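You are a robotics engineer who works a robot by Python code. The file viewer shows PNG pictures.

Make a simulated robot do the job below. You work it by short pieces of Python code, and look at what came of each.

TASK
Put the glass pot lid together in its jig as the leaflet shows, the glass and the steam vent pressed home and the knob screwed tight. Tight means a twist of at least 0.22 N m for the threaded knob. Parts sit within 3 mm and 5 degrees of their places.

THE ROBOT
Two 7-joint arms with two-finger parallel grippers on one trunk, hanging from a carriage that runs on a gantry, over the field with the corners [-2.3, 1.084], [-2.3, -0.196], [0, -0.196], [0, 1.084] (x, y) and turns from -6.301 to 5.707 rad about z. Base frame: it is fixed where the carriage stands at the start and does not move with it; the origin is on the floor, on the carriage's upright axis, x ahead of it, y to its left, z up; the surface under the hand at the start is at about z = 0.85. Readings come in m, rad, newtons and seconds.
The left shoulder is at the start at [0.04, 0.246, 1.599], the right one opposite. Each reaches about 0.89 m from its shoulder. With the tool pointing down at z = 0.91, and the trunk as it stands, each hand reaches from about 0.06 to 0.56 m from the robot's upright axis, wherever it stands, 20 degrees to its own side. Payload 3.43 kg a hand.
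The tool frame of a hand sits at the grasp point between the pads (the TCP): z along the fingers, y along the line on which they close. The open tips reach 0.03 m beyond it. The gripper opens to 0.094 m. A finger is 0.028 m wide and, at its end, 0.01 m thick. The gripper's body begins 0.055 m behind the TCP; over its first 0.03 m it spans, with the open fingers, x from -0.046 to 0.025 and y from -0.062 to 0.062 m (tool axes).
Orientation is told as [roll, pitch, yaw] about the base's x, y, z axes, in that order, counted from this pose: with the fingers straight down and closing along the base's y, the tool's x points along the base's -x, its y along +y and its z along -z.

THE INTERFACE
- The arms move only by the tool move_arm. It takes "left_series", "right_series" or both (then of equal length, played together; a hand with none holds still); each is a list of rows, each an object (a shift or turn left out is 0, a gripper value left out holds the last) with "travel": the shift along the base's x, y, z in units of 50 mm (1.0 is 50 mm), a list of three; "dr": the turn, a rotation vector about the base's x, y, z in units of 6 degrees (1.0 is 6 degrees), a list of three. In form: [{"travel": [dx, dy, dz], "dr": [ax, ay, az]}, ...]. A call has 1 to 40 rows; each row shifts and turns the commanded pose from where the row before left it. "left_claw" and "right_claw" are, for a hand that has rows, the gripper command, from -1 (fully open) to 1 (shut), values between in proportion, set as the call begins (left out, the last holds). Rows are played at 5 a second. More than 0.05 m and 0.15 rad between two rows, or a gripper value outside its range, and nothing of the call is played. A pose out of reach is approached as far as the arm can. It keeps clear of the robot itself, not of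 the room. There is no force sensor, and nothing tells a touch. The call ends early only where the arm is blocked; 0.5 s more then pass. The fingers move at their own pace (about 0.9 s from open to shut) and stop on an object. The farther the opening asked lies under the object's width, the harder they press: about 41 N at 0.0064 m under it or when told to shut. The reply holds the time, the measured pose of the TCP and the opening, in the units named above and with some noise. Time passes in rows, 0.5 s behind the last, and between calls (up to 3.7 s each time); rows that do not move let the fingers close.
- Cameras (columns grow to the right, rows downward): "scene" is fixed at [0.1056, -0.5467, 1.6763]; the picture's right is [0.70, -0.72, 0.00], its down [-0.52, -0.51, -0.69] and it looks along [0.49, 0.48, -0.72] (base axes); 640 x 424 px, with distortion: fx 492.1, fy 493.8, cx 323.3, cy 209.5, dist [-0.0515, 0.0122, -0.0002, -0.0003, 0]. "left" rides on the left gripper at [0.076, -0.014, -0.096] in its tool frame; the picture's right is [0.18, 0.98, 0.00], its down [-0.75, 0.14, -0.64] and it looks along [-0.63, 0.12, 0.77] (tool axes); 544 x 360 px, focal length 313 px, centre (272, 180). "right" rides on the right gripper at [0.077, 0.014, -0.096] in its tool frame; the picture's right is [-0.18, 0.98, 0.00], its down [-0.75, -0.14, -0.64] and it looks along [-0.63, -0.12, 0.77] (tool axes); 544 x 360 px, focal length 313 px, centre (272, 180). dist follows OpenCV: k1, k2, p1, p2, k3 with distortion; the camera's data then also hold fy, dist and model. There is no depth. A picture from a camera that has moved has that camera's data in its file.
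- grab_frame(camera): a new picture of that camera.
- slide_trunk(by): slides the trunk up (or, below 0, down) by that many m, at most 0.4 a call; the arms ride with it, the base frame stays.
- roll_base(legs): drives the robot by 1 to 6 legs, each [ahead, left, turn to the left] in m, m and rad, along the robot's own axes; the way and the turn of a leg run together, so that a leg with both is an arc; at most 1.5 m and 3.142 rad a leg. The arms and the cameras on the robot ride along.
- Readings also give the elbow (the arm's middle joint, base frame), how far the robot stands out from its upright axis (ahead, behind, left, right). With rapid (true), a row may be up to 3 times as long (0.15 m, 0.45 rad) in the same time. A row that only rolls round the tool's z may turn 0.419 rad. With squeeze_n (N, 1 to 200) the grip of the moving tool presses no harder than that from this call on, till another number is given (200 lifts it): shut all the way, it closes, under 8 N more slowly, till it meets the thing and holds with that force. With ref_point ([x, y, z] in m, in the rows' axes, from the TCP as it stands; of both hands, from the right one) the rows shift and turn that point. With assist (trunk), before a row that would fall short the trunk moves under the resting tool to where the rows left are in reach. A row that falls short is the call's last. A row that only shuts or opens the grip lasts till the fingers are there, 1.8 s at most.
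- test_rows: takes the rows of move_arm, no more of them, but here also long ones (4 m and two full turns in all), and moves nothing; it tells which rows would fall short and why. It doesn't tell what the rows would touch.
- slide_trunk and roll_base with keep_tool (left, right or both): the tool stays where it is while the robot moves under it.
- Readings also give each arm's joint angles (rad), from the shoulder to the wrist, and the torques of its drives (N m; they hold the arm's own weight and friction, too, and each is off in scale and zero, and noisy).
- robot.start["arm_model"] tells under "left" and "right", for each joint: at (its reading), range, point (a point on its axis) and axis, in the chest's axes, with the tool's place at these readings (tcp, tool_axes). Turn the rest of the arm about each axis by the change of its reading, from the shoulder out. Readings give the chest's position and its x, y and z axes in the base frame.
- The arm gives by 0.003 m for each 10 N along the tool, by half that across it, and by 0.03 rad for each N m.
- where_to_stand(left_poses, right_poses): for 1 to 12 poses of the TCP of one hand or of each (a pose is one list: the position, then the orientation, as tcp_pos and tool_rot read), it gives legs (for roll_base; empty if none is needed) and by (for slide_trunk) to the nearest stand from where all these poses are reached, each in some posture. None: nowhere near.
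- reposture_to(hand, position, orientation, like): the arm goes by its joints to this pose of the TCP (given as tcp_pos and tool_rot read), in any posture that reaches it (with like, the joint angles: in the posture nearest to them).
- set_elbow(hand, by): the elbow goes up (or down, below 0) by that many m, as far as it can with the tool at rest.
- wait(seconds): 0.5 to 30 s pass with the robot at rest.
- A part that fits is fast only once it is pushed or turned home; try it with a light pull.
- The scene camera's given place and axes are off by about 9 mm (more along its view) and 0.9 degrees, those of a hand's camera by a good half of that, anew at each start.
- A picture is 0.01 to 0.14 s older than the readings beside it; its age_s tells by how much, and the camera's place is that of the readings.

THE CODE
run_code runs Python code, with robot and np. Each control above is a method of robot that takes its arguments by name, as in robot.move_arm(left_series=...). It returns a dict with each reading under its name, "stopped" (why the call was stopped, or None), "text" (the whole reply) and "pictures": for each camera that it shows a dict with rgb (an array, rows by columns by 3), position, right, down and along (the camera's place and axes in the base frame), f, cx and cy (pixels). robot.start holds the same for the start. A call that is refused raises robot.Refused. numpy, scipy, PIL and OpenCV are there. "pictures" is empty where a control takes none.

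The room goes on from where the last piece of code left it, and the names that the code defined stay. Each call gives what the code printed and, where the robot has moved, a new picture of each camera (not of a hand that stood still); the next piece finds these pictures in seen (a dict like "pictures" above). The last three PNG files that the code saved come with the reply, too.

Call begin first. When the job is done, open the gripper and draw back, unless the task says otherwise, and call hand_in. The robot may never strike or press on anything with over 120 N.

Request:
begin()

```text
The code runs in /workdir/runs/start0.
time: 0.0
left_tcp_pos: [0.4795, 0.1498, 1.1374]
left_tool_rot: [0.0, 0.0, 0.001]
left_grip_width: 0.0939
left_joint angles: [0.178, -0.035, -0.222, 1.63, 0.024, -1.813, 0.202]
left_joint torques: [9.21, -3.08, 0.12, 11.63, -0.1, -0.07, 0.05]
left_elbow: [0.1297, 0.2275, 1.2735]
right_tcp_pos: [0.4874, -0.3561, 1.1042]
right_tool_rot: [0.0, 0.0, -0.001]
right_grip_width: 0.094
right_joint angles: [0.195, 0.045, 0.241, 1.517, -0.014, -1.717, -0.23]
right_joint torques: [13.27, 5.49, -0.74, 9.94, -0.11, -0.19, -0.16]
right_elbow: [0.1352, -0.2685, 1.2743]
trunk travel left (down, up): [-0.752, 0.029]
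robot x, y, heading: [-0.0013, -0.0015, 0.003]
stands out: [0.533, 0.094, 0.305, 0.418]
chest position: [-0.0008, 0.001, 1.5987]
chest axes: [[1.0, 0.0, 0.0], [0.0, 1.0, 0.0], [0.0, 0.0, 1.0]]
at 0 s; pictures: scene, right, left
```

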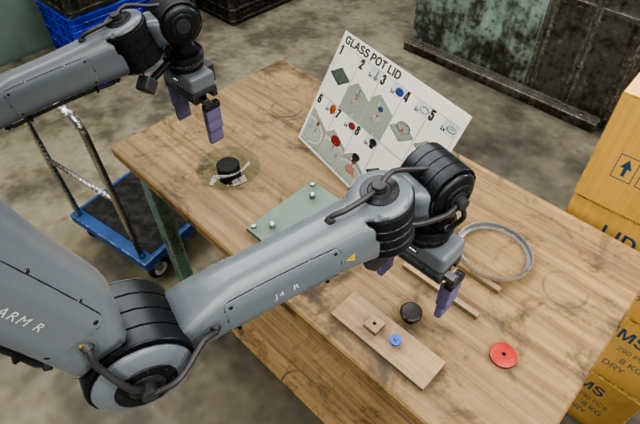

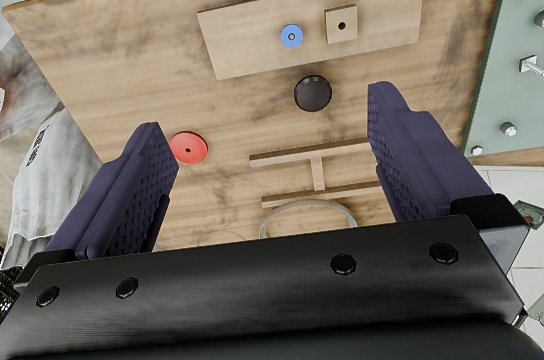

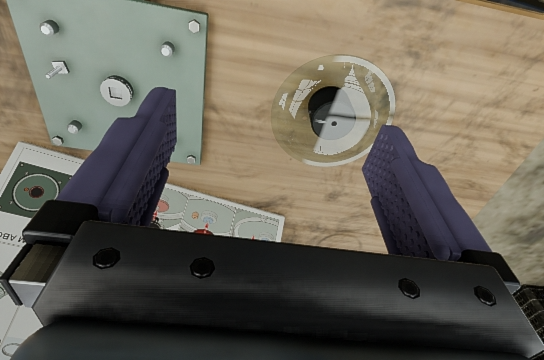

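```python
from PIL import Image
import numpy as np, cv2, os
print(os.getcwd())
print({k:(v if k not in('pictures','text','arm_model') else '') for k,v in robot.start.items()})
P=robot.start['pictures']
for k,v in P.items():
    print(k,{a:b for a,b in v.items() if a!='rgb'})
im=Image.fromarray(P['scene']['rgb'])
im.crop((290,20,490,200)).resize((1200,1080),Image.LANCZOS).save('a.png')
im.resize((1600,1060),Image.LANCZOS).save('b.png')
print(robot.start['arm_model'])
```

```text
/workdir/runs/start0
{'stopped': None, 'text': '', 'time': 0.0, 'left_tcp_pos': [0.4795, 0.1498, 1.1374], 'left_tool_rot': [0.0, 0.0, 0.001], 'left_grip_width': 0.0939, 'left_joint angles': [0.178, -0.035, -0.222, 1.63, 0.024, -1.813, 0.202], 'left_joint torques': [9.21, -3.08, 0.12, 11.63, -0.1, -0.07, 0.05], 'left_elbow': [0.1297, 0.2275, 1.2735], 'right_tcp_pos': [0.4874, -0.3561, 1.1042], 'right_tool_rot': [0.0, 0.0, -0.001], 'right_grip_width': 0.094, 'right_joint angles': [0.195, 0.045, 0.241, 1.517, -0.014, -1.717, -0.23], 'right_joint torques': [13.27, 5.49, -0.74, 9.94, -0.11, -0.19, -0.16], 'right_elbow': [0.1352, -0.2685, 1.2743], 'trunk travel left (down, up)': [-0.752, 0.029], 'robot x, y, heading': [-0.0013, -0.0015, 0.003], 'stands out': [0.533, 0.094, 0.305, 0.418], 'chest position': [-0.0008, 0.001, 1.5987], 'chest axes': [[1.0, 0.0, 0.0], [0.0, 1.0, 0.0], [0.0, 0.0, 1.0]], 'pictures': '', 'arm_model': ''}
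scene {'position': array([ 0.1056, -0.5467,  1.6763]), 'right': array([ 0.6969, -0.7172,  0.    ]), 'down': array([-0.5199, -0.5051, -0.6889]), 'along': array([ 0.4941,  0.4801, -0.7248]), 'f': 492.1, 'cx': 323.3, 'cy': 209.5, 'fy': 493.8, 'dist': array([-0.0515,  0.0122, -0.0002, -0.0003,  0.    ]), 'model': 'radial', 'age_s': 0.046}
right {'position': array([ 0.4099, -0.341 ,  1.201 ]), 'right': array([0.1846, 0.9828, 0.0011]), 'down': array([ 0.7525, -0.1421,  0.643 ]), 'along': array([ 0.6321, -0.1178, -0.7658]), 'f': 312.7, 'cx': 272.0, 'cy': 180.0, 'age_s': 0.044}
left {'position': array([0.4036, 0.1343, 1.2322]), 'right': array([-1.831e-01,  9.831e-01, -9.000e-04]), 'down': array([0.7536, 0.141 , 0.6421]), 'along': array([ 0.6314,  0.1169, -0.7666]), 'f': 312.7, 'cx': 272.0, 'cy': 180.0, 'age_s': 0.05}
{'left': {'at': [0.17872, -0.03491, -0.22218, 1.63084, 0.02391, -1.8127, 0.20159], 'range': [[-1.15192, 2.96706], [-0.40143, 2.56563], [-2.56563, 2.56563], [0.03491, 2.51327], [-1.46608, 1.46608], [-2.00713, 2.00713], [-3.00197, 3.00197]], 'point': [[0.04, 0.1732, 0.0], [0.04, 0.2462, 0.0], [0.0581, 0.2426, -0.0999], [0.1302, 0.2275, -0.3275], [0.4053, 0.1644, -0.2901], [0.4796, 0.1492, -0.2714], [0.4797, 0.1492, -0.3264]], 'axis': [[0.0, -1.0, 0.0], [0.9841, 0.0, 0.1777], [-0.1776, 0.0348, 0.9835], [-0.2228, -0.9748, -0.0057], [-0.2348, 0.048, 0.9709], [-0.2002, -0.9798, 0.0], [0.0, 0.0, 1.0]], 'slides': [False, False, False, False, False, False, False], 'tcp': [0.4797, 0.1492, -0.4614], 'tool_axes': [[-1.0, -0.0001, 0.0], [-0.0001, 1.0, 0.0], [0.0, 0.0, -1.0]]}, 'right': {'at': [0.19495, 0.04608, 0.23998, 1.51756, -0.01431, -1.71775, -0.23003], 'range': [[-1.15192, 2.96706], [-0.40143, 2.56563], [-2.56563, 2.56563], [0.03491, 2.51327], [-1.46608, 1.46608], [-2.00713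, 2.00713], [-3.00197, 3.00197]], 'point': [[0.04, -0.1732, 0.0], [0.04, -0.2462, 0.0], [0.0597, -0.2509, -0.0996], [0.1353, -0.2692, -0.3258], [0.4114, -0.3381, -0.3153], [0.4867, -0.3557, -0.3038], [0.4867, -0.3557, -0.3588]], 'axis': [[0.0, -1.0, 0.0], [-0.9811, 0.0, -0.1937], [0.1935, -0.0461, -0.98], [-0.2419, -0.9703, -0.0021], [0.1426, -0.0334, -0.9892], [-0.2281, -0.9736, 0.0], [0.0001, 0.0, -1.0]], 'slides': [False, False, False, False, False, False, False], 'tcp': [0.4867, -0.3557, -0.4938], 'tool_axes': [[-1.0, 0.0, -0.0001], [0.0, 1.0, 0.0], [0.0001, 0.0, -1.0]]}}
at 0 s; pictures: a.png, b.png
```

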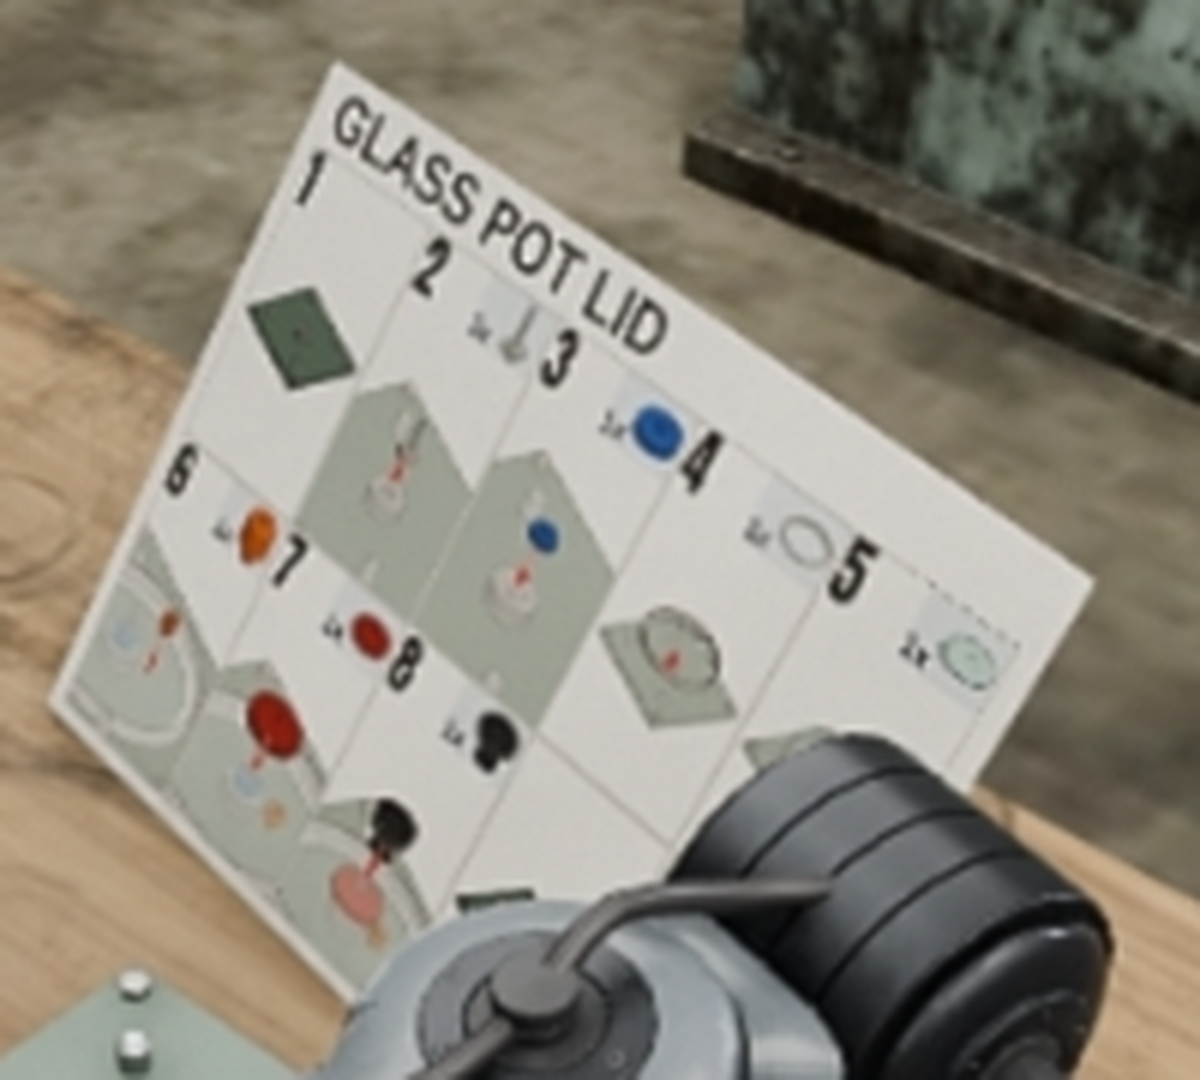

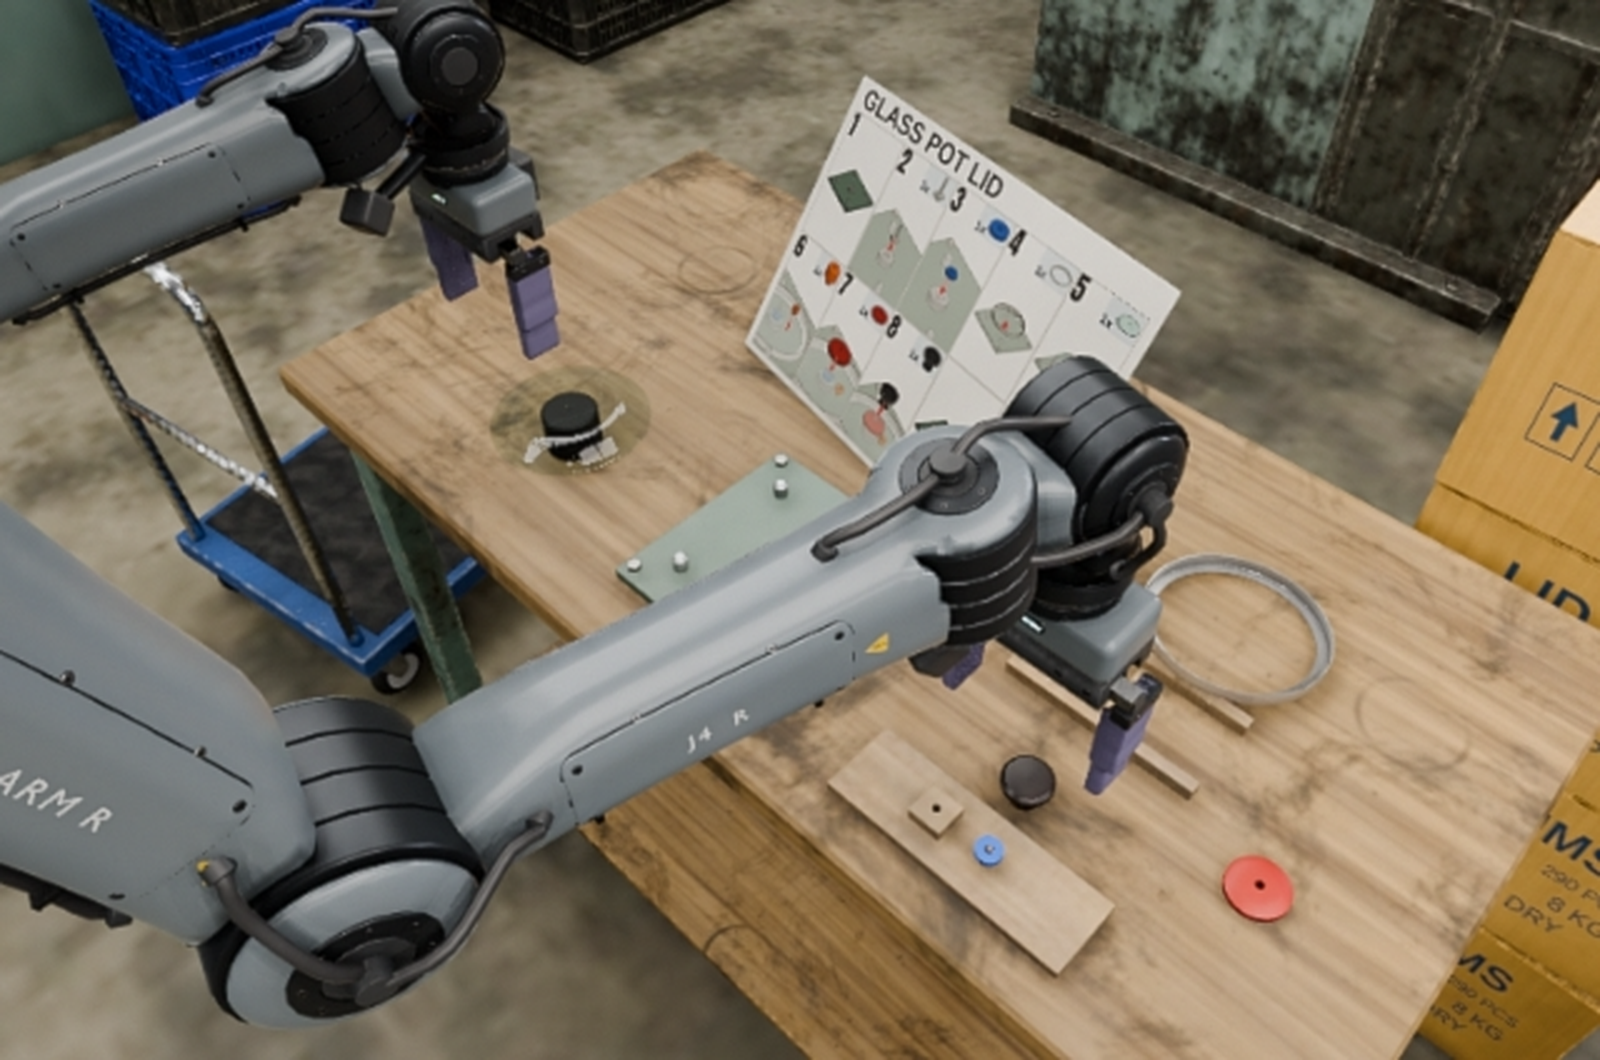

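```python
from scipy.spatial.transform import Rotation as Rot
R0=np.diag([-1.,1,-1])
def rpy2R(r): return Rot.from_euler('xyz',r).as_matrix()@R0
def R2rpy(R): return Rot.from_matrix(R@R0.T).as_euler('xyz')
def ray(c,u,v):
    fx=c['f']; fy=c.get('fy',fx)
    if 'dist' in c:
        K=np.array([[fx,0,c['cx']],[0,fy,c['cy']],[0,0,1]])
        x,y=cv2.undistortPoints(np.array([[[u,v]]],float),K,np.array(c['dist']))[0,0]
    else: x=(u-c['cx'])/fx; y=(v-c['cy'])/fy
    d=np.array(c['along'])+x*np.array(c['right'])+y*np.array(c['down'])
    return np.array(c['position']),d/np.linalg.norm(d)
def onz(c,u,v,z):
    o,d=ray(c,u,v); return o+d*(z-o[2])/d[2]
def proj(c,p):
    p=np.atleast_2d(p)-np.array(c['position'])
    z=p@np.array(c['along']); x=p@np.array(c['right'])/z; y=p@np.array(c['down'])/z
    if 'dist' in c:
        k1,k2,p1,p2,k3=c['dist']; r2=x*x+y*y; g=1+k1*r2+k2*r2**2+k3*r2**3
        x,y=x*g+2*p1*x*y+p2*(r2+2*x*x), y*g+p1*(r2+2*y*y)+2*p2*x*y
    return np.c_[c['cx']+c['f']*x,c['cy']+c.get('fy',c['f'])*y].squeeze()
def tri(obs):
    A=np.zeros((3,3));b=np.zeros(3)
    for c,u,v in obs:
        o,d=ray(c,u,v); M=np.eye(3)-np.outer(d,d); A+=M;b+=M@o
    p=np.linalg.solve(A,b)
    return p,[np.round(proj(c,p)-[u,v],1) for c,u,v in obs]
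np.set_printoptions(precision=4,suppress=True,linewidth=160)
S=P['scene']
for n,(u,v) in dict(leafL=(299,138),glass=(228,166),red=(503,354),knob=(411,310),blue=(395,340),block=(374,323),ring=(496,252),jigc=(247,229),jigc2=(311,181),tab1=(112,150),tab2=(280,61)).items():
    print(n,onz(S,u,v,0.85))
print(tri([(S,503.5,353.5),(P['right'],188.5,149)]))
print(tri([(S,395.5,339.5),(P['right'],291.5,36)]))
print(tri([(S,374.3,323),(P['right'],341.5,25.5)]))
print(tri([(S,253.3,226),(P['left'],194,26)]))
print(tri([(S,312.5,184),(P['left'],191,159)]))
print(tri([(S,299,138),(P['left'],284,216)]))
for k in ('left','right'):
    Image.fromarray(P[k]['rgb']).rotate(180).resize((1632,1080),Image.LANCZOS).save(k+'.png')
```

```text
leafL [0.813  0.2318 0.85  ]
glass [0.6093 0.2795 0.85  ]
red [ 0.6373 -0.4883  0.85  ]
knob [ 0.5949 -0.3094  0.85  ]
blue [ 0.5226 -0.3274  0.85  ]
block [ 0.5229 -0.2761  0.85  ]
ring [ 0.838  -0.3541  0.85  ]
jigc [0.507  0.0812 0.85  ]
jigc2 [0.7168 0.0892 0.85  ]
tab1 [0.4346 0.5521 0.85  ]
tab2 [1.0486 0.5666 0.85  ]
(array([ 0.6205, -0.4896,  0.8679]), [array([-2. ,  2.5]), array([0.6, 4.4])])
(array([ 0.4952, -0.34  ,  0.903 ]), [array([-1.4,  0.2]), array([-1.4,  2.5])])
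(array([ 0.4904, -0.2965,  0.9137]), [array([-0.6, -0.1]), array([-0.9,  1. ])])
(array([0.511 , 0.0663, 0.8654]), [array([-1.4,  0.9]), array([-1. ,  3.4])])
(array([0.6963, 0.0668, 0.863 ]), [array([-1.1,  1.7]), array([-0.3,  3.3])])
(array([0.8101, 0.232 , 0.8444]), [array([-0.7,  2.1]), array([0.1, 3.3])])
at 0 s; pictures: left.png, right.png
```

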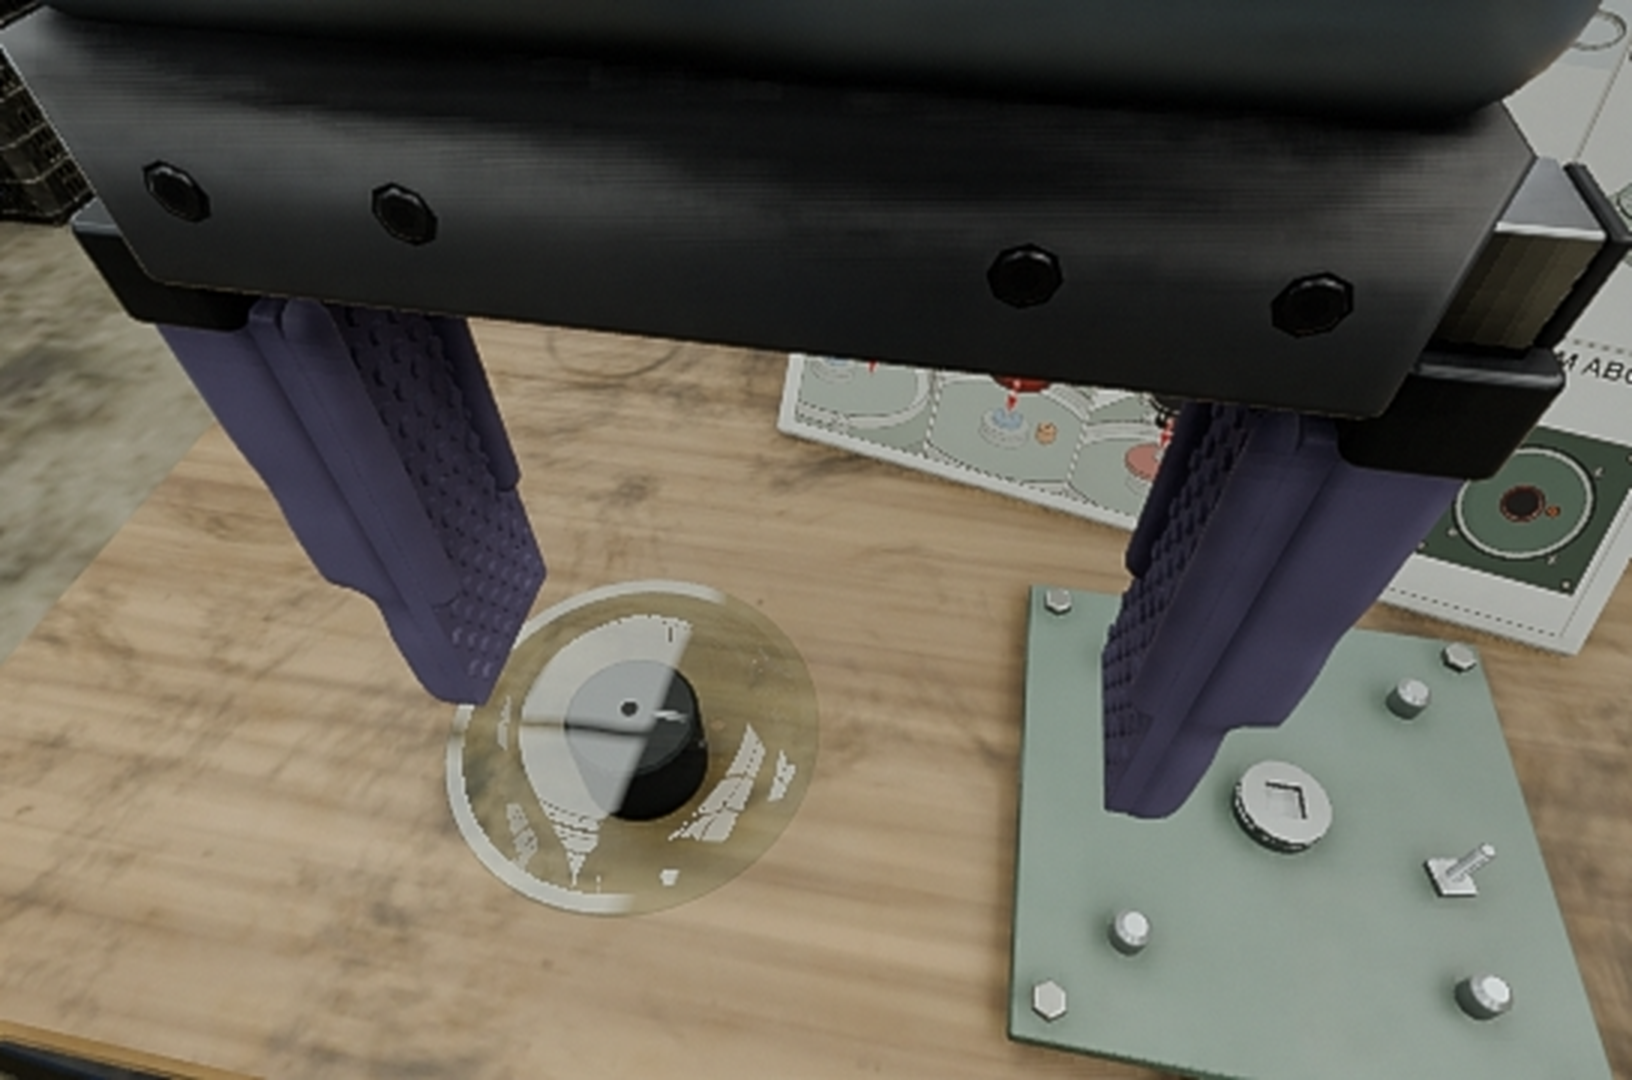

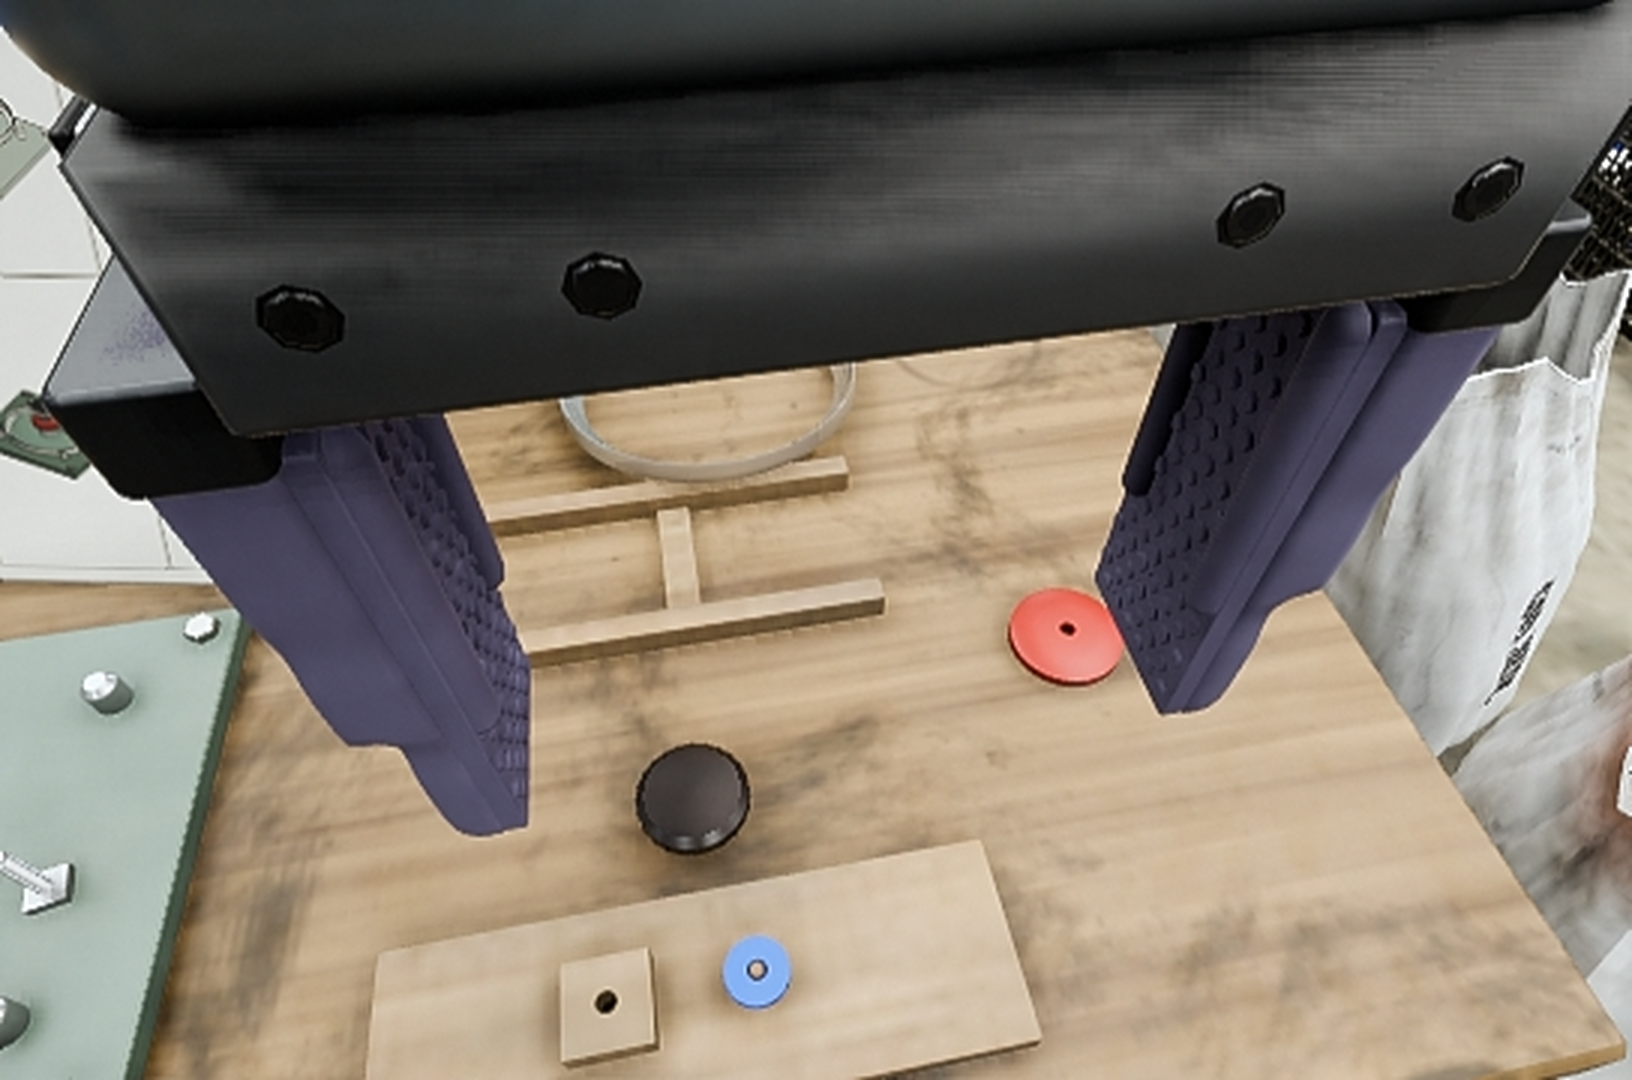

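```python
L0=P['left']
print(onz(L0,21,143,0.85),onz(L0,284,216,0.85))
last=robot.start
cmd={h:[np.array(last[h+'_tcp_pos']),rpy2R([0,0,0])] for h in('left','right')}
def meas(h,r=None):
    r=r or last
    return np.array(r[h+'_tcp_pos']),rpy2R(r[h+'_tool_rot'])
def rows_to(h,p,R,step=0.03,astep=0.12,n=None,start=None):
    p0,Rr0=start or cmd[h]
    d=np.array(p)-p0; rv=Rot.from_matrix(R@Rr0.T).as_rotvec()
    if n is None: n=int(max(1,np.ceil(np.linalg.norm(d)/step-1e-9),np.ceil(np.linalg.norm(rv)/astep-1e-9)))
    return [{'travel':list(map(float,d/n/0.05)),'dr':list(map(float,rv/n/np.radians(6)))} for i in range(n)]
def rep(h):
    p,R=meas(h)
    print(h,'t',last['time'],'pos',p,'rpy°',np.degrees(last[h+'_tool_rot']).round(1),'w',last[h+'_grip_width'],'err mm',((p-cmd[h][0])*1000).round(1),'stopped',last['stopped'])
def go(h,p=None,rpy=None,R=None,claw=None,step=0.03,astep=0.12,n=None,hold=0,quiet=False,**kw):
    global last
    if p is None: p=cmd[h][0]
    if R is None: R=cmd[h][1] if rpy is None else rpy2R(np.radians(rpy))
    rows=rows_to(h,p,R,step,astep,n)+[{'travel':[0,0,0]}]*hold
    while rows:
        a={h+'_series':rows[:40]}; rows=rows[40:]
        if claw is not None: a[h+'_claw']=claw
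        last=robot.move_arm(**a,**kw)
        if last['stopped']: break
    if last['stopped']:
        print('STOPPED',last['text']); cmd[h]=list(meas(h))
    else: cmd[h]=[np.array(p,float),R]
    if not quiet: rep(h)
    return last
def test(h,p,rpy=None,R=None):
    if R is None: R=cmd[h][1] if rpy is None else rpy2R(np.radians(rpy))
    r=robot.test_rows(**{h+'_series':rows_to(h,p,R,0.04,0.14)[:40]}); print(r['text'])
def grab(c):
    return robot.grab_frame(camera=c)['pictures'][c]
def show(c,name,box=None,s=3,rot=False):
    im=Image.fromarray(c['rgb'])
    if box: im=im.crop(box)
    im=im.resize((int(im.width*s),int(im.height*s)),Image.BICUBIC)
    if rot: im=im.rotate(180)
    im.save(name+'.png')
test('left',[0.58,0.12,1.14],[0,-35,-15])
test('right',[0.35,-0.55,1.15],[0,0,0])
```

```text
[ 0.7165 -0.1785  0.85  ] [0.796  0.2286 0.85  ]
every row is in reach
every row is in reach
at 0 s; pictures: scene
```

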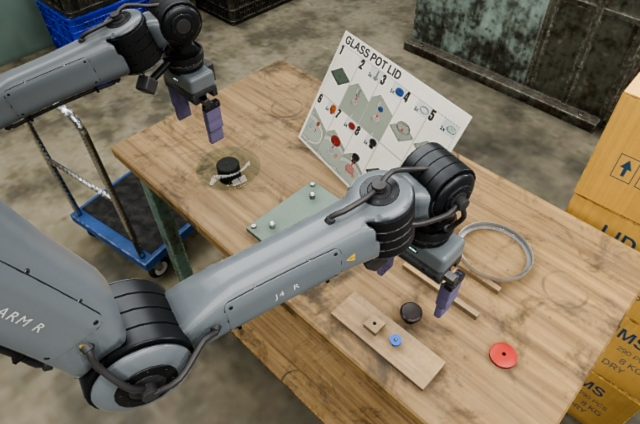

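```python
go('left',[0.58,0.12,1.14],[0,-35,-15])
go('right',[0.40,-0.55,1.15],[0,0,0])
c=grab('left'); show(c,'a',rot=True)
```

```text
left t 1.7 pos [0.58   0.1191 1.1404] rpy° [ -0.1 -35.  -15. ] w 0.0939 err mm [ 0.  -0.9  0.4] stopped None
right t 4.1 pos [ 0.3998 -0.5501  1.1493] rpy° [ 0.1  0.  -0.1] w 0.094 err mm [-0.2 -0.1 -0.7] stopped None
at 4 s; pictures: scene, right, left, a.png
```

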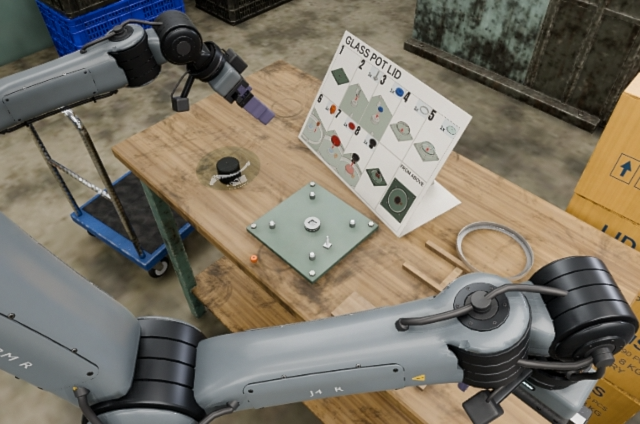

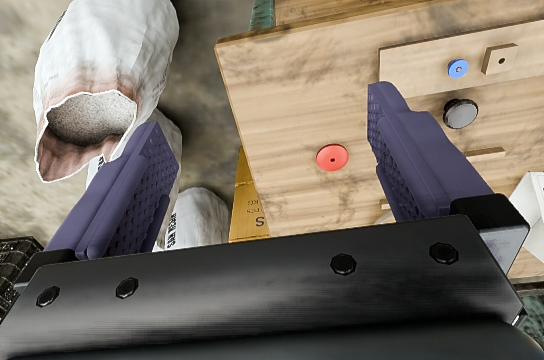

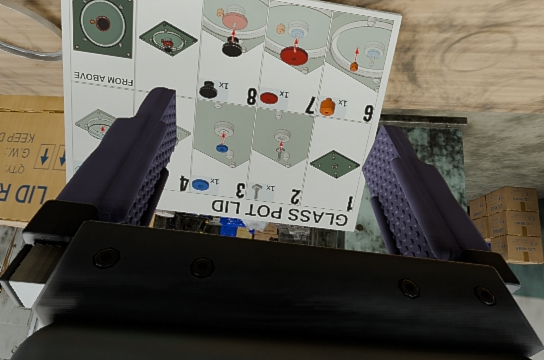

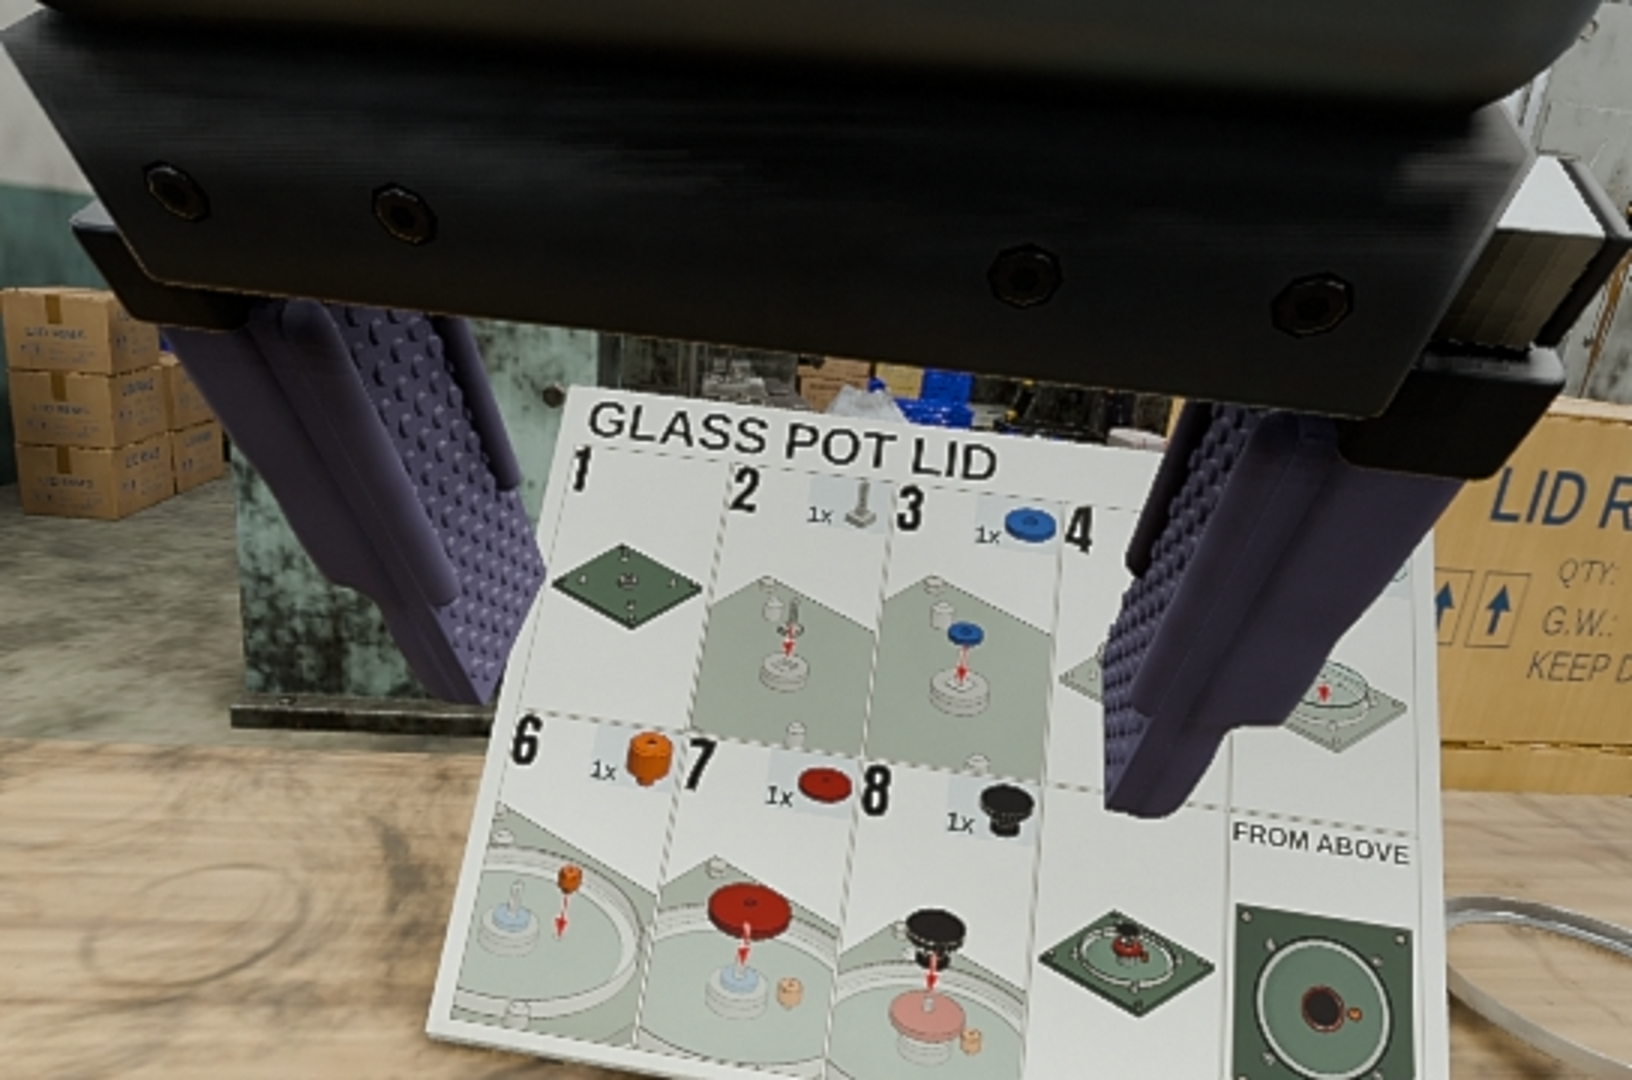

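```python
S1=seen['scene']; L1=seen['left']
tl=tri([(S1,346,30),(L1,353.7,231.3)]);print(tl)
bl=tri([(S1,299,138),(L1,401.5,16),(L0,284,216)]);print(bl)
br=tri([(S1,399.5,236),(L0,21,143)]);print(br)
print('vent',onz(S1,254,259,0.86))
show(S1,'a',(230,150,480,300),6)
```

```text
(array([0.9571, 0.202 , 1.1121]), [array([0.5, 1.2]), array([1.1, 1.7])])
(array([0.8098, 0.2315, 0.8452]), [array([-0.7,  2. ]), array([ 0.4, -0.4]), array([-0.1,  3.5])])
(array([ 0.7206, -0.1787,  0.8524]), [array([-1.1,  1.8]), array([-0.3,  3.3])])
vent [ 0.4589 -0.0012  0.86  ]
at 4 s; pictures: a.png
```

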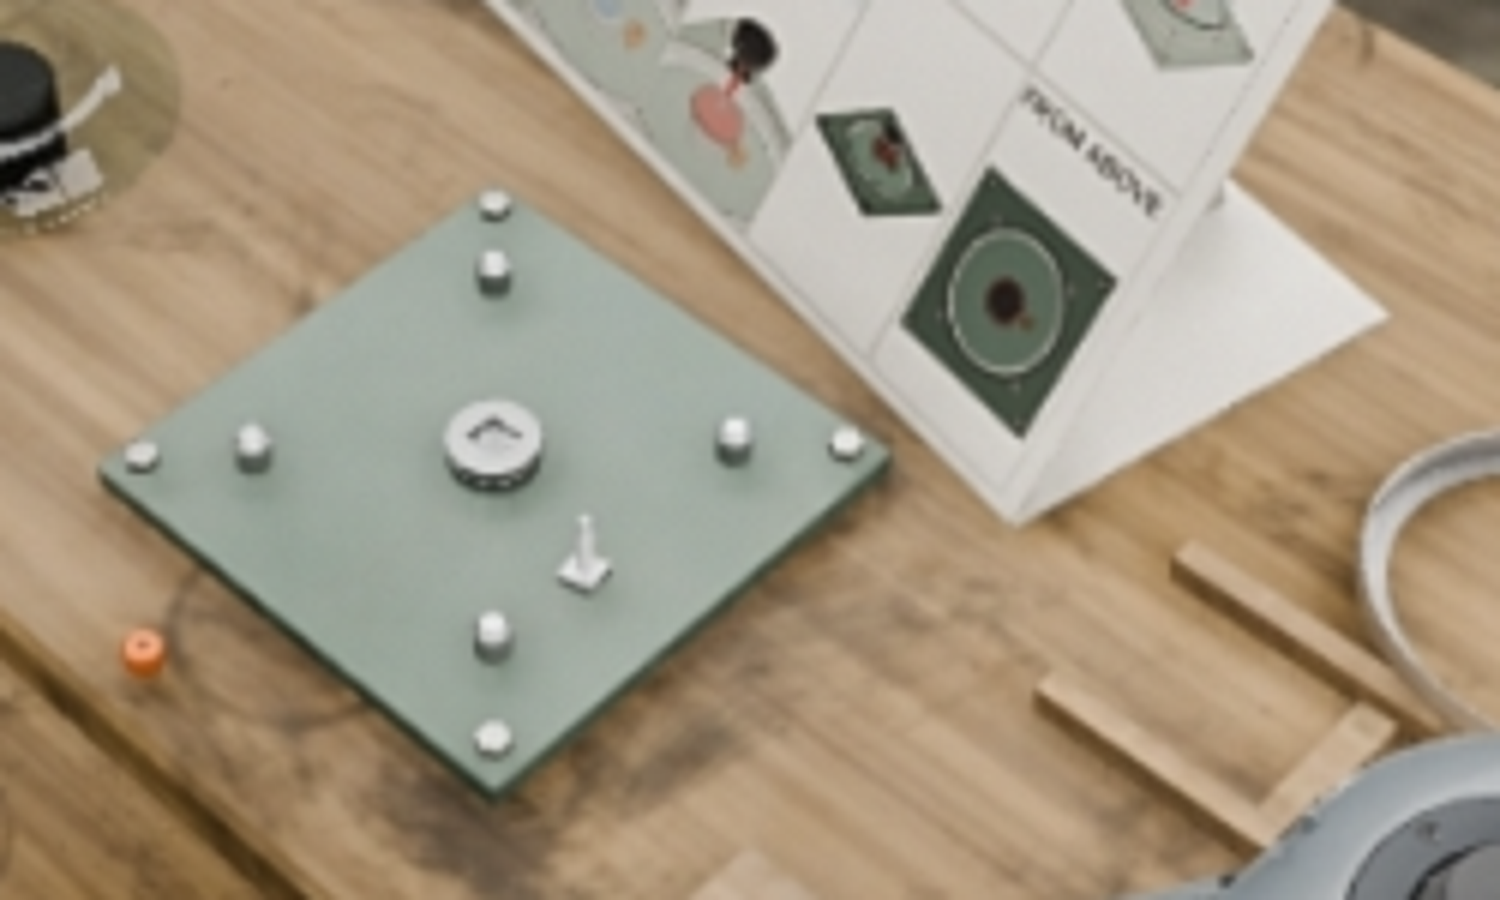

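```python
CAM={}
for h in('left','right'):
    c=P[h]; p,R=meas(h,robot.start)
    CAM[h]=(R.T@(c['position']-p), R.T@np.c_[c['right'],c['down'],c['along']])
    print(CAM[h])
def lookpos(h,target,dist,R,pix=(272,110)):
    t,M=CAM[h]; d=M@np.array([(pix[0]-272)/312.7,(pix[1]-180)/312.7,1]); d/=np.linalg.norm(d)
    return np.array(target)-R@(t+d*dist)
lo=np.array([0.808,0.231,0.85]); lu=np.array([0.7206,-0.1787,0.85])-lo; W=np.linalg.norm(lu); lu/=W
lv=tl[0]-lo; lv-=lu*(lv@lu); H=np.linalg.norm(lv); lv/=H; ln=np.cross(lu,lv); print(W,H,lu,lv,ln)
def rect(c,name,u0,u1,v0,v1,s=5000):
    U,V=np.meshgrid(np.arange(u0,u1,1/s),np.arange(v1,v0,-1/s))
    q=proj(c,lo+U.reshape(-1,1)*lu+V.reshape(-1,1)*lv).astype(np.float32)
    Image.fromarray(cv2.remap(c['rgb'],q[:,0].reshape(U.shape),q[:,1].reshape(U.shape),cv2.INTER_CUBIC)).save(name+'.png')
Rl=rpy2R(np.radians([0,-30,-18]))
for (u,v) in[(0.17,0.2),(0.33,0.2),(0.33,0.07),(0.12,0.08)]:
    p=lookpos('left',lo+u*lu+v*lv,0.2,Rl); print(p,(p+Rl[:,2]*0.03-lo)@ln); test('left',p,R=Rl)
```

```text
(array([ 0.0759, -0.0154, -0.0948]), array([[ 0.1821, -0.7537, -0.6315],
       [ 0.9833,  0.1402,  0.1163],
       [ 0.0009, -0.6421,  0.7666]]))
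(array([ 0.0775,  0.015 , -0.0968]), array([[-0.1836, -0.7526, -0.6322],
       [ 0.983 , -0.1413, -0.1172],
       [-0.0011, -0.643 ,  0.7658]]))
0.41891866752390017 0.30296114583480716 [-0.2086 -0.978   0.    ] [ 0.4904 -0.1046  0.8652] [-0.8462  0.1805  0.5014]
[0.819  0.0594 1.0876] 0.05293530353075179
left hand would fall short: row 5, 6, 7 (row 5: the arm is stretched; short by 0.012 m and 0.0 rad; no clear posture reaches the last pose from here; with assist the robot looks for a place from which the rows are in reach)
[ 0.7856 -0.0971  1.0876] 0.05293530353075181
left hand would fall short: row 6, 7, 8 (row 6: the arm is stretched; short by 0.035 m and 0.017 rad; no clear posture reaches the last pose from here; with assist the robot looks for a place from which the rows are in reach)
[ 0.7218 -0.0835  0.9751] 0.05293530353075174
left hand would fall short: row 6, 7, 8 (row 6: the arm is stretched; short by 0.037 m and 0.017 rad; the last pose is in reach with the trunk moved by -0.25 m; with assist the robot looks for a place from which the rows are in reach)
[0.7706 0.1208 0.9838] 0.052935303530751716
left hand would fall short: row 5, 6, 7 (row 5: the arm is stretched; short by 0.014 m and 0.0 rad; the last pose is in reach with the trunk moved by -0.2 m; with assist the robot looks for a place from which the rows are in reach)
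at 4 s; pictures: scene
```

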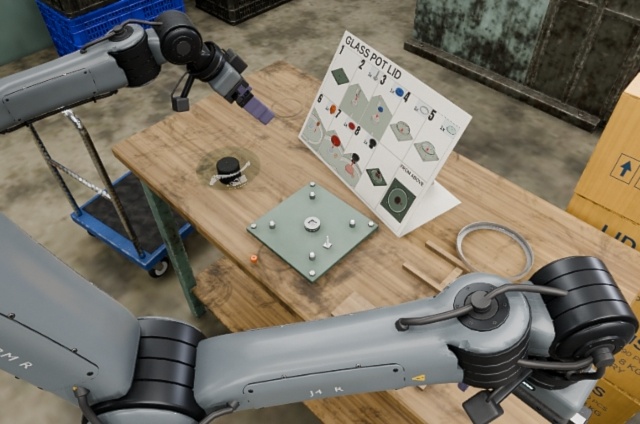

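```python
last=robot.slide_trunk(by=-0.2,keep_tool='both'); print(last['text'])
for h in cmd: rep(h)
```

```text
time: 5.1
left_tcp_pos: [0.5794, 0.1188, 1.1412]
left_tool_rot: [-0.002, -0.61, -0.262]
left_grip_width: 0.0939
left_joint angles: [0.168, -0.021, -0.209, 1.641, -0.119, -1.197, 0.075]
left_joint torques: [9.18, -3.65, 0.44, 12.3, 0.03, 0.52, 0.06]
left_elbow: [0.1264, 0.2327, 1.2391]
right_tcp_pos: [0.3995, -0.5511, 1.1512]
right_tool_rot: [0.0, 0.0, -0.001]
right_grip_width: 0.094
right_joint angles: [0.202, 0.173, 0.679, 1.644, 0.014, -1.908, -0.71]
right_joint torques: [11.0, 11.48, -0.71, 8.74, -0.1, -0.14, -0.07]
right_elbow: [0.1318, -0.3235, 1.2494]
right hand out of reach, approached as far as the arm can: row 1
trunk travel left (down, up): [-0.722, 0.059]
robot x, y, heading: [-0.0013, -0.0015, 0.003]
stands out: [0.622, 0.094, 0.305, 0.612]
chest position: [-0.0009, -0.002, 1.5699]
chest axes: [[1.0, 0.0, 0.0001], [0.0, 1.0, 0.0], [-0.0001, 0.0, 1.0]]
left t 5.1 pos [0.5794 0.1188 1.1412] rpy° [ -0.1 -35.  -15. ] w 0.0939 err mm [-0.6 -1.2  1.2] stopped None
right t 5.1 pos [ 0.3995 -0.5511  1.1512] rpy° [ 0.   0.  -0.1] w 0.094 err mm [-0.5 -1.1  1.2] stopped None
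at 5 s; pictures: scene
```

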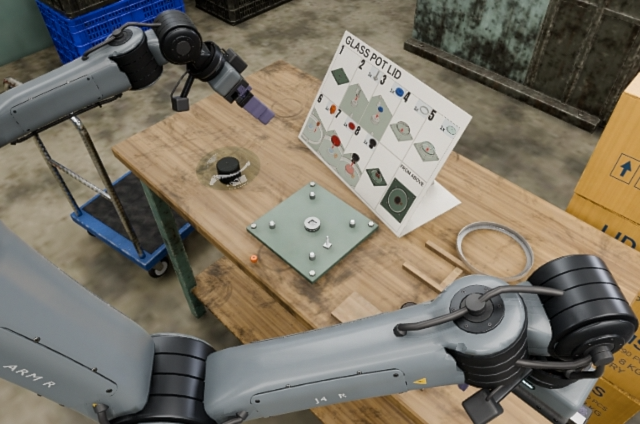

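```python
def sync():
    for h in cmd: cmd[h]=list(meas(h))
sync()
go('left',[0.68,0.10,1.12],[0,-35,-15])
last=robot.slide_trunk(by=-0.15,keep_tool='left'); print(last['text']); sync()
Rl=rpy2R(np.radians([0,-35,-18]))
for (u,v) in[(0.17,0.2),(0.33,0.2),(0.33,0.07),(0.12,0.08)]:
    p=lookpos('left',lo+u*lu+v*lv,0.21,Rl); print(p,(p+Rl[:,2]*0.03-lo)@ln); test('left',p,R=Rl)
```

```text
left t 6.4 pos [0.6794 0.0995 1.1177] rpy° [ -0.1 -35.  -15. ] w 0.0939 err mm [-0.6 -0.5 -2.3] stopped None
time: 9.2
left_tcp_pos: [0.6803, 0.1003, 1.1184]
left_tool_rot: [-0.002, -0.613, -0.264]
left_grip_width: 0.0939
left_joint angles: [0.555, -0.117, -0.148, 1.443, -0.161, -1.396, 0.084]
left_joint torques: [12.89, -4.1, 0.18, 11.49, 0.03, 0.51, 0.05]
left_elbow: [0.2436, 0.198, 1.1515]
right_tcp_pos: [0.3983, -0.5498, 1.0016]
right_tool_rot: [0.0, 0.0, -0.001]
right_grip_width: 0.094
right_joint angles: [0.202, 0.173, 0.679, 1.644, 0.012, -1.909, -0.709]
right_joint torques: [11.19, 11.64, -0.46, 9.38, -0.07, -0.11, -0.1]
right_elbow: [0.1291, -0.3261, 1.098]
trunk travel left (down, up): [-0.572, 0.209]
robot x, y, heading: [-0.0013, -0.0015, 0.003]
stands out: [0.722, 0.094, 0.31, 0.612]
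chest position: [0.0002, 0.0008, 1.4189]
chest axes: [[1.0, 0.0, 0.0001], [0.0, 1.0, 0.0], [-0.0001, 0.0, 1.0]]
[0.8052 0.063  1.0874] 0.0639203167504799
every row is in reach
[ 0.7718 -0.0935  1.0874] 0.06392031675047992
left hand would fall short: row 6 (row 6: joint 2 at its end (1 is at the shoulder); short by 0.023 m and 0.0 rad; the last pose is in reach with the trunk moved by -0.15 m; with assist the robot looks for a place from which the rows are in reach)
[ 0.7081 -0.0799  0.9749] 0.06392031675048007
every row is in reach
[0.7568 0.1245 0.9835] 0.06392031675048004
every row is in reach
at 9 s; pictures: scene, right, left
```

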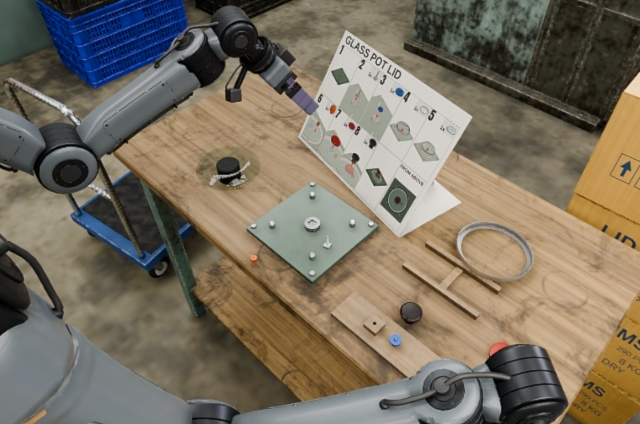

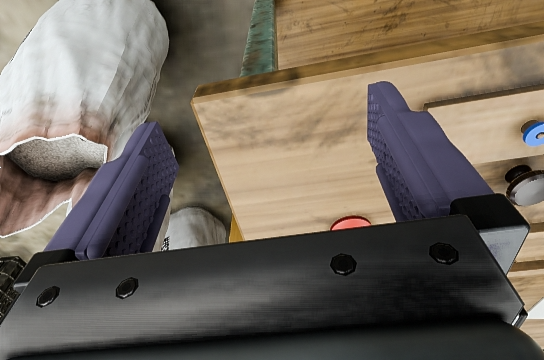

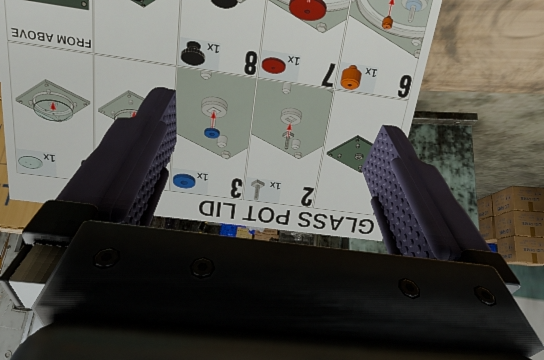

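```python
LF={}
def avg(h,n=3):
    cs=[grab(h) for i in range(n)]
    c=dict(cs[0]); c['rgb']=np.mean([x['rgb'] for x in cs],0).round().astype(np.uint8)
    for k in('position','right','down','along'): c[k]=np.mean([x[k] for x in cs],0)
    return c
go('left',lookpos('left',lo+0.17*lu+0.2*lv,0.21,Rl),R=Rl); LF[0]=avg('left'); rect(LF[0],'a',0.07,0.27,0.14,0.29,6000)
R2=rpy2R(np.radians([0,-35,-32]))
p=lookpos('left',lo+0.325*lu+0.2*lv,0.21,R2); test('left',p,R=R2); print(p,(p+R2[:,2]*0.03-lo)@ln)
go('left',p,R=R2); LF[1]=avg('left'); rect(LF[1],'b',0.23,0.43,0.14,0.29,6000)
```

```text
left t 10.8 pos [0.8049 0.0625 1.0873] rpy° [  0.2 -34.8 -17.7] w 0.0939 err mm [-0.3 -0.5 -0.1] stopped None
left hand would fall short: row 2, 3, 4 (row 2: the arm is stretched; short by 0.023 m and 0.035 rad; the last pose is in reach with the trunk moved by -0.1 m; with assist the robot looks for a place from which the rows are in reach)
[ 0.7794 -0.0733  1.0874] 0.061916951802087075
left t 11.7 pos [0.7942 0.0161 1.088 ] rpy° [  0.2 -34.8 -22.2] w 0.0939 err mm [14.8 89.4  0.6] stopped None
at 12 s; pictures: scene, left, a.png, b.png
```

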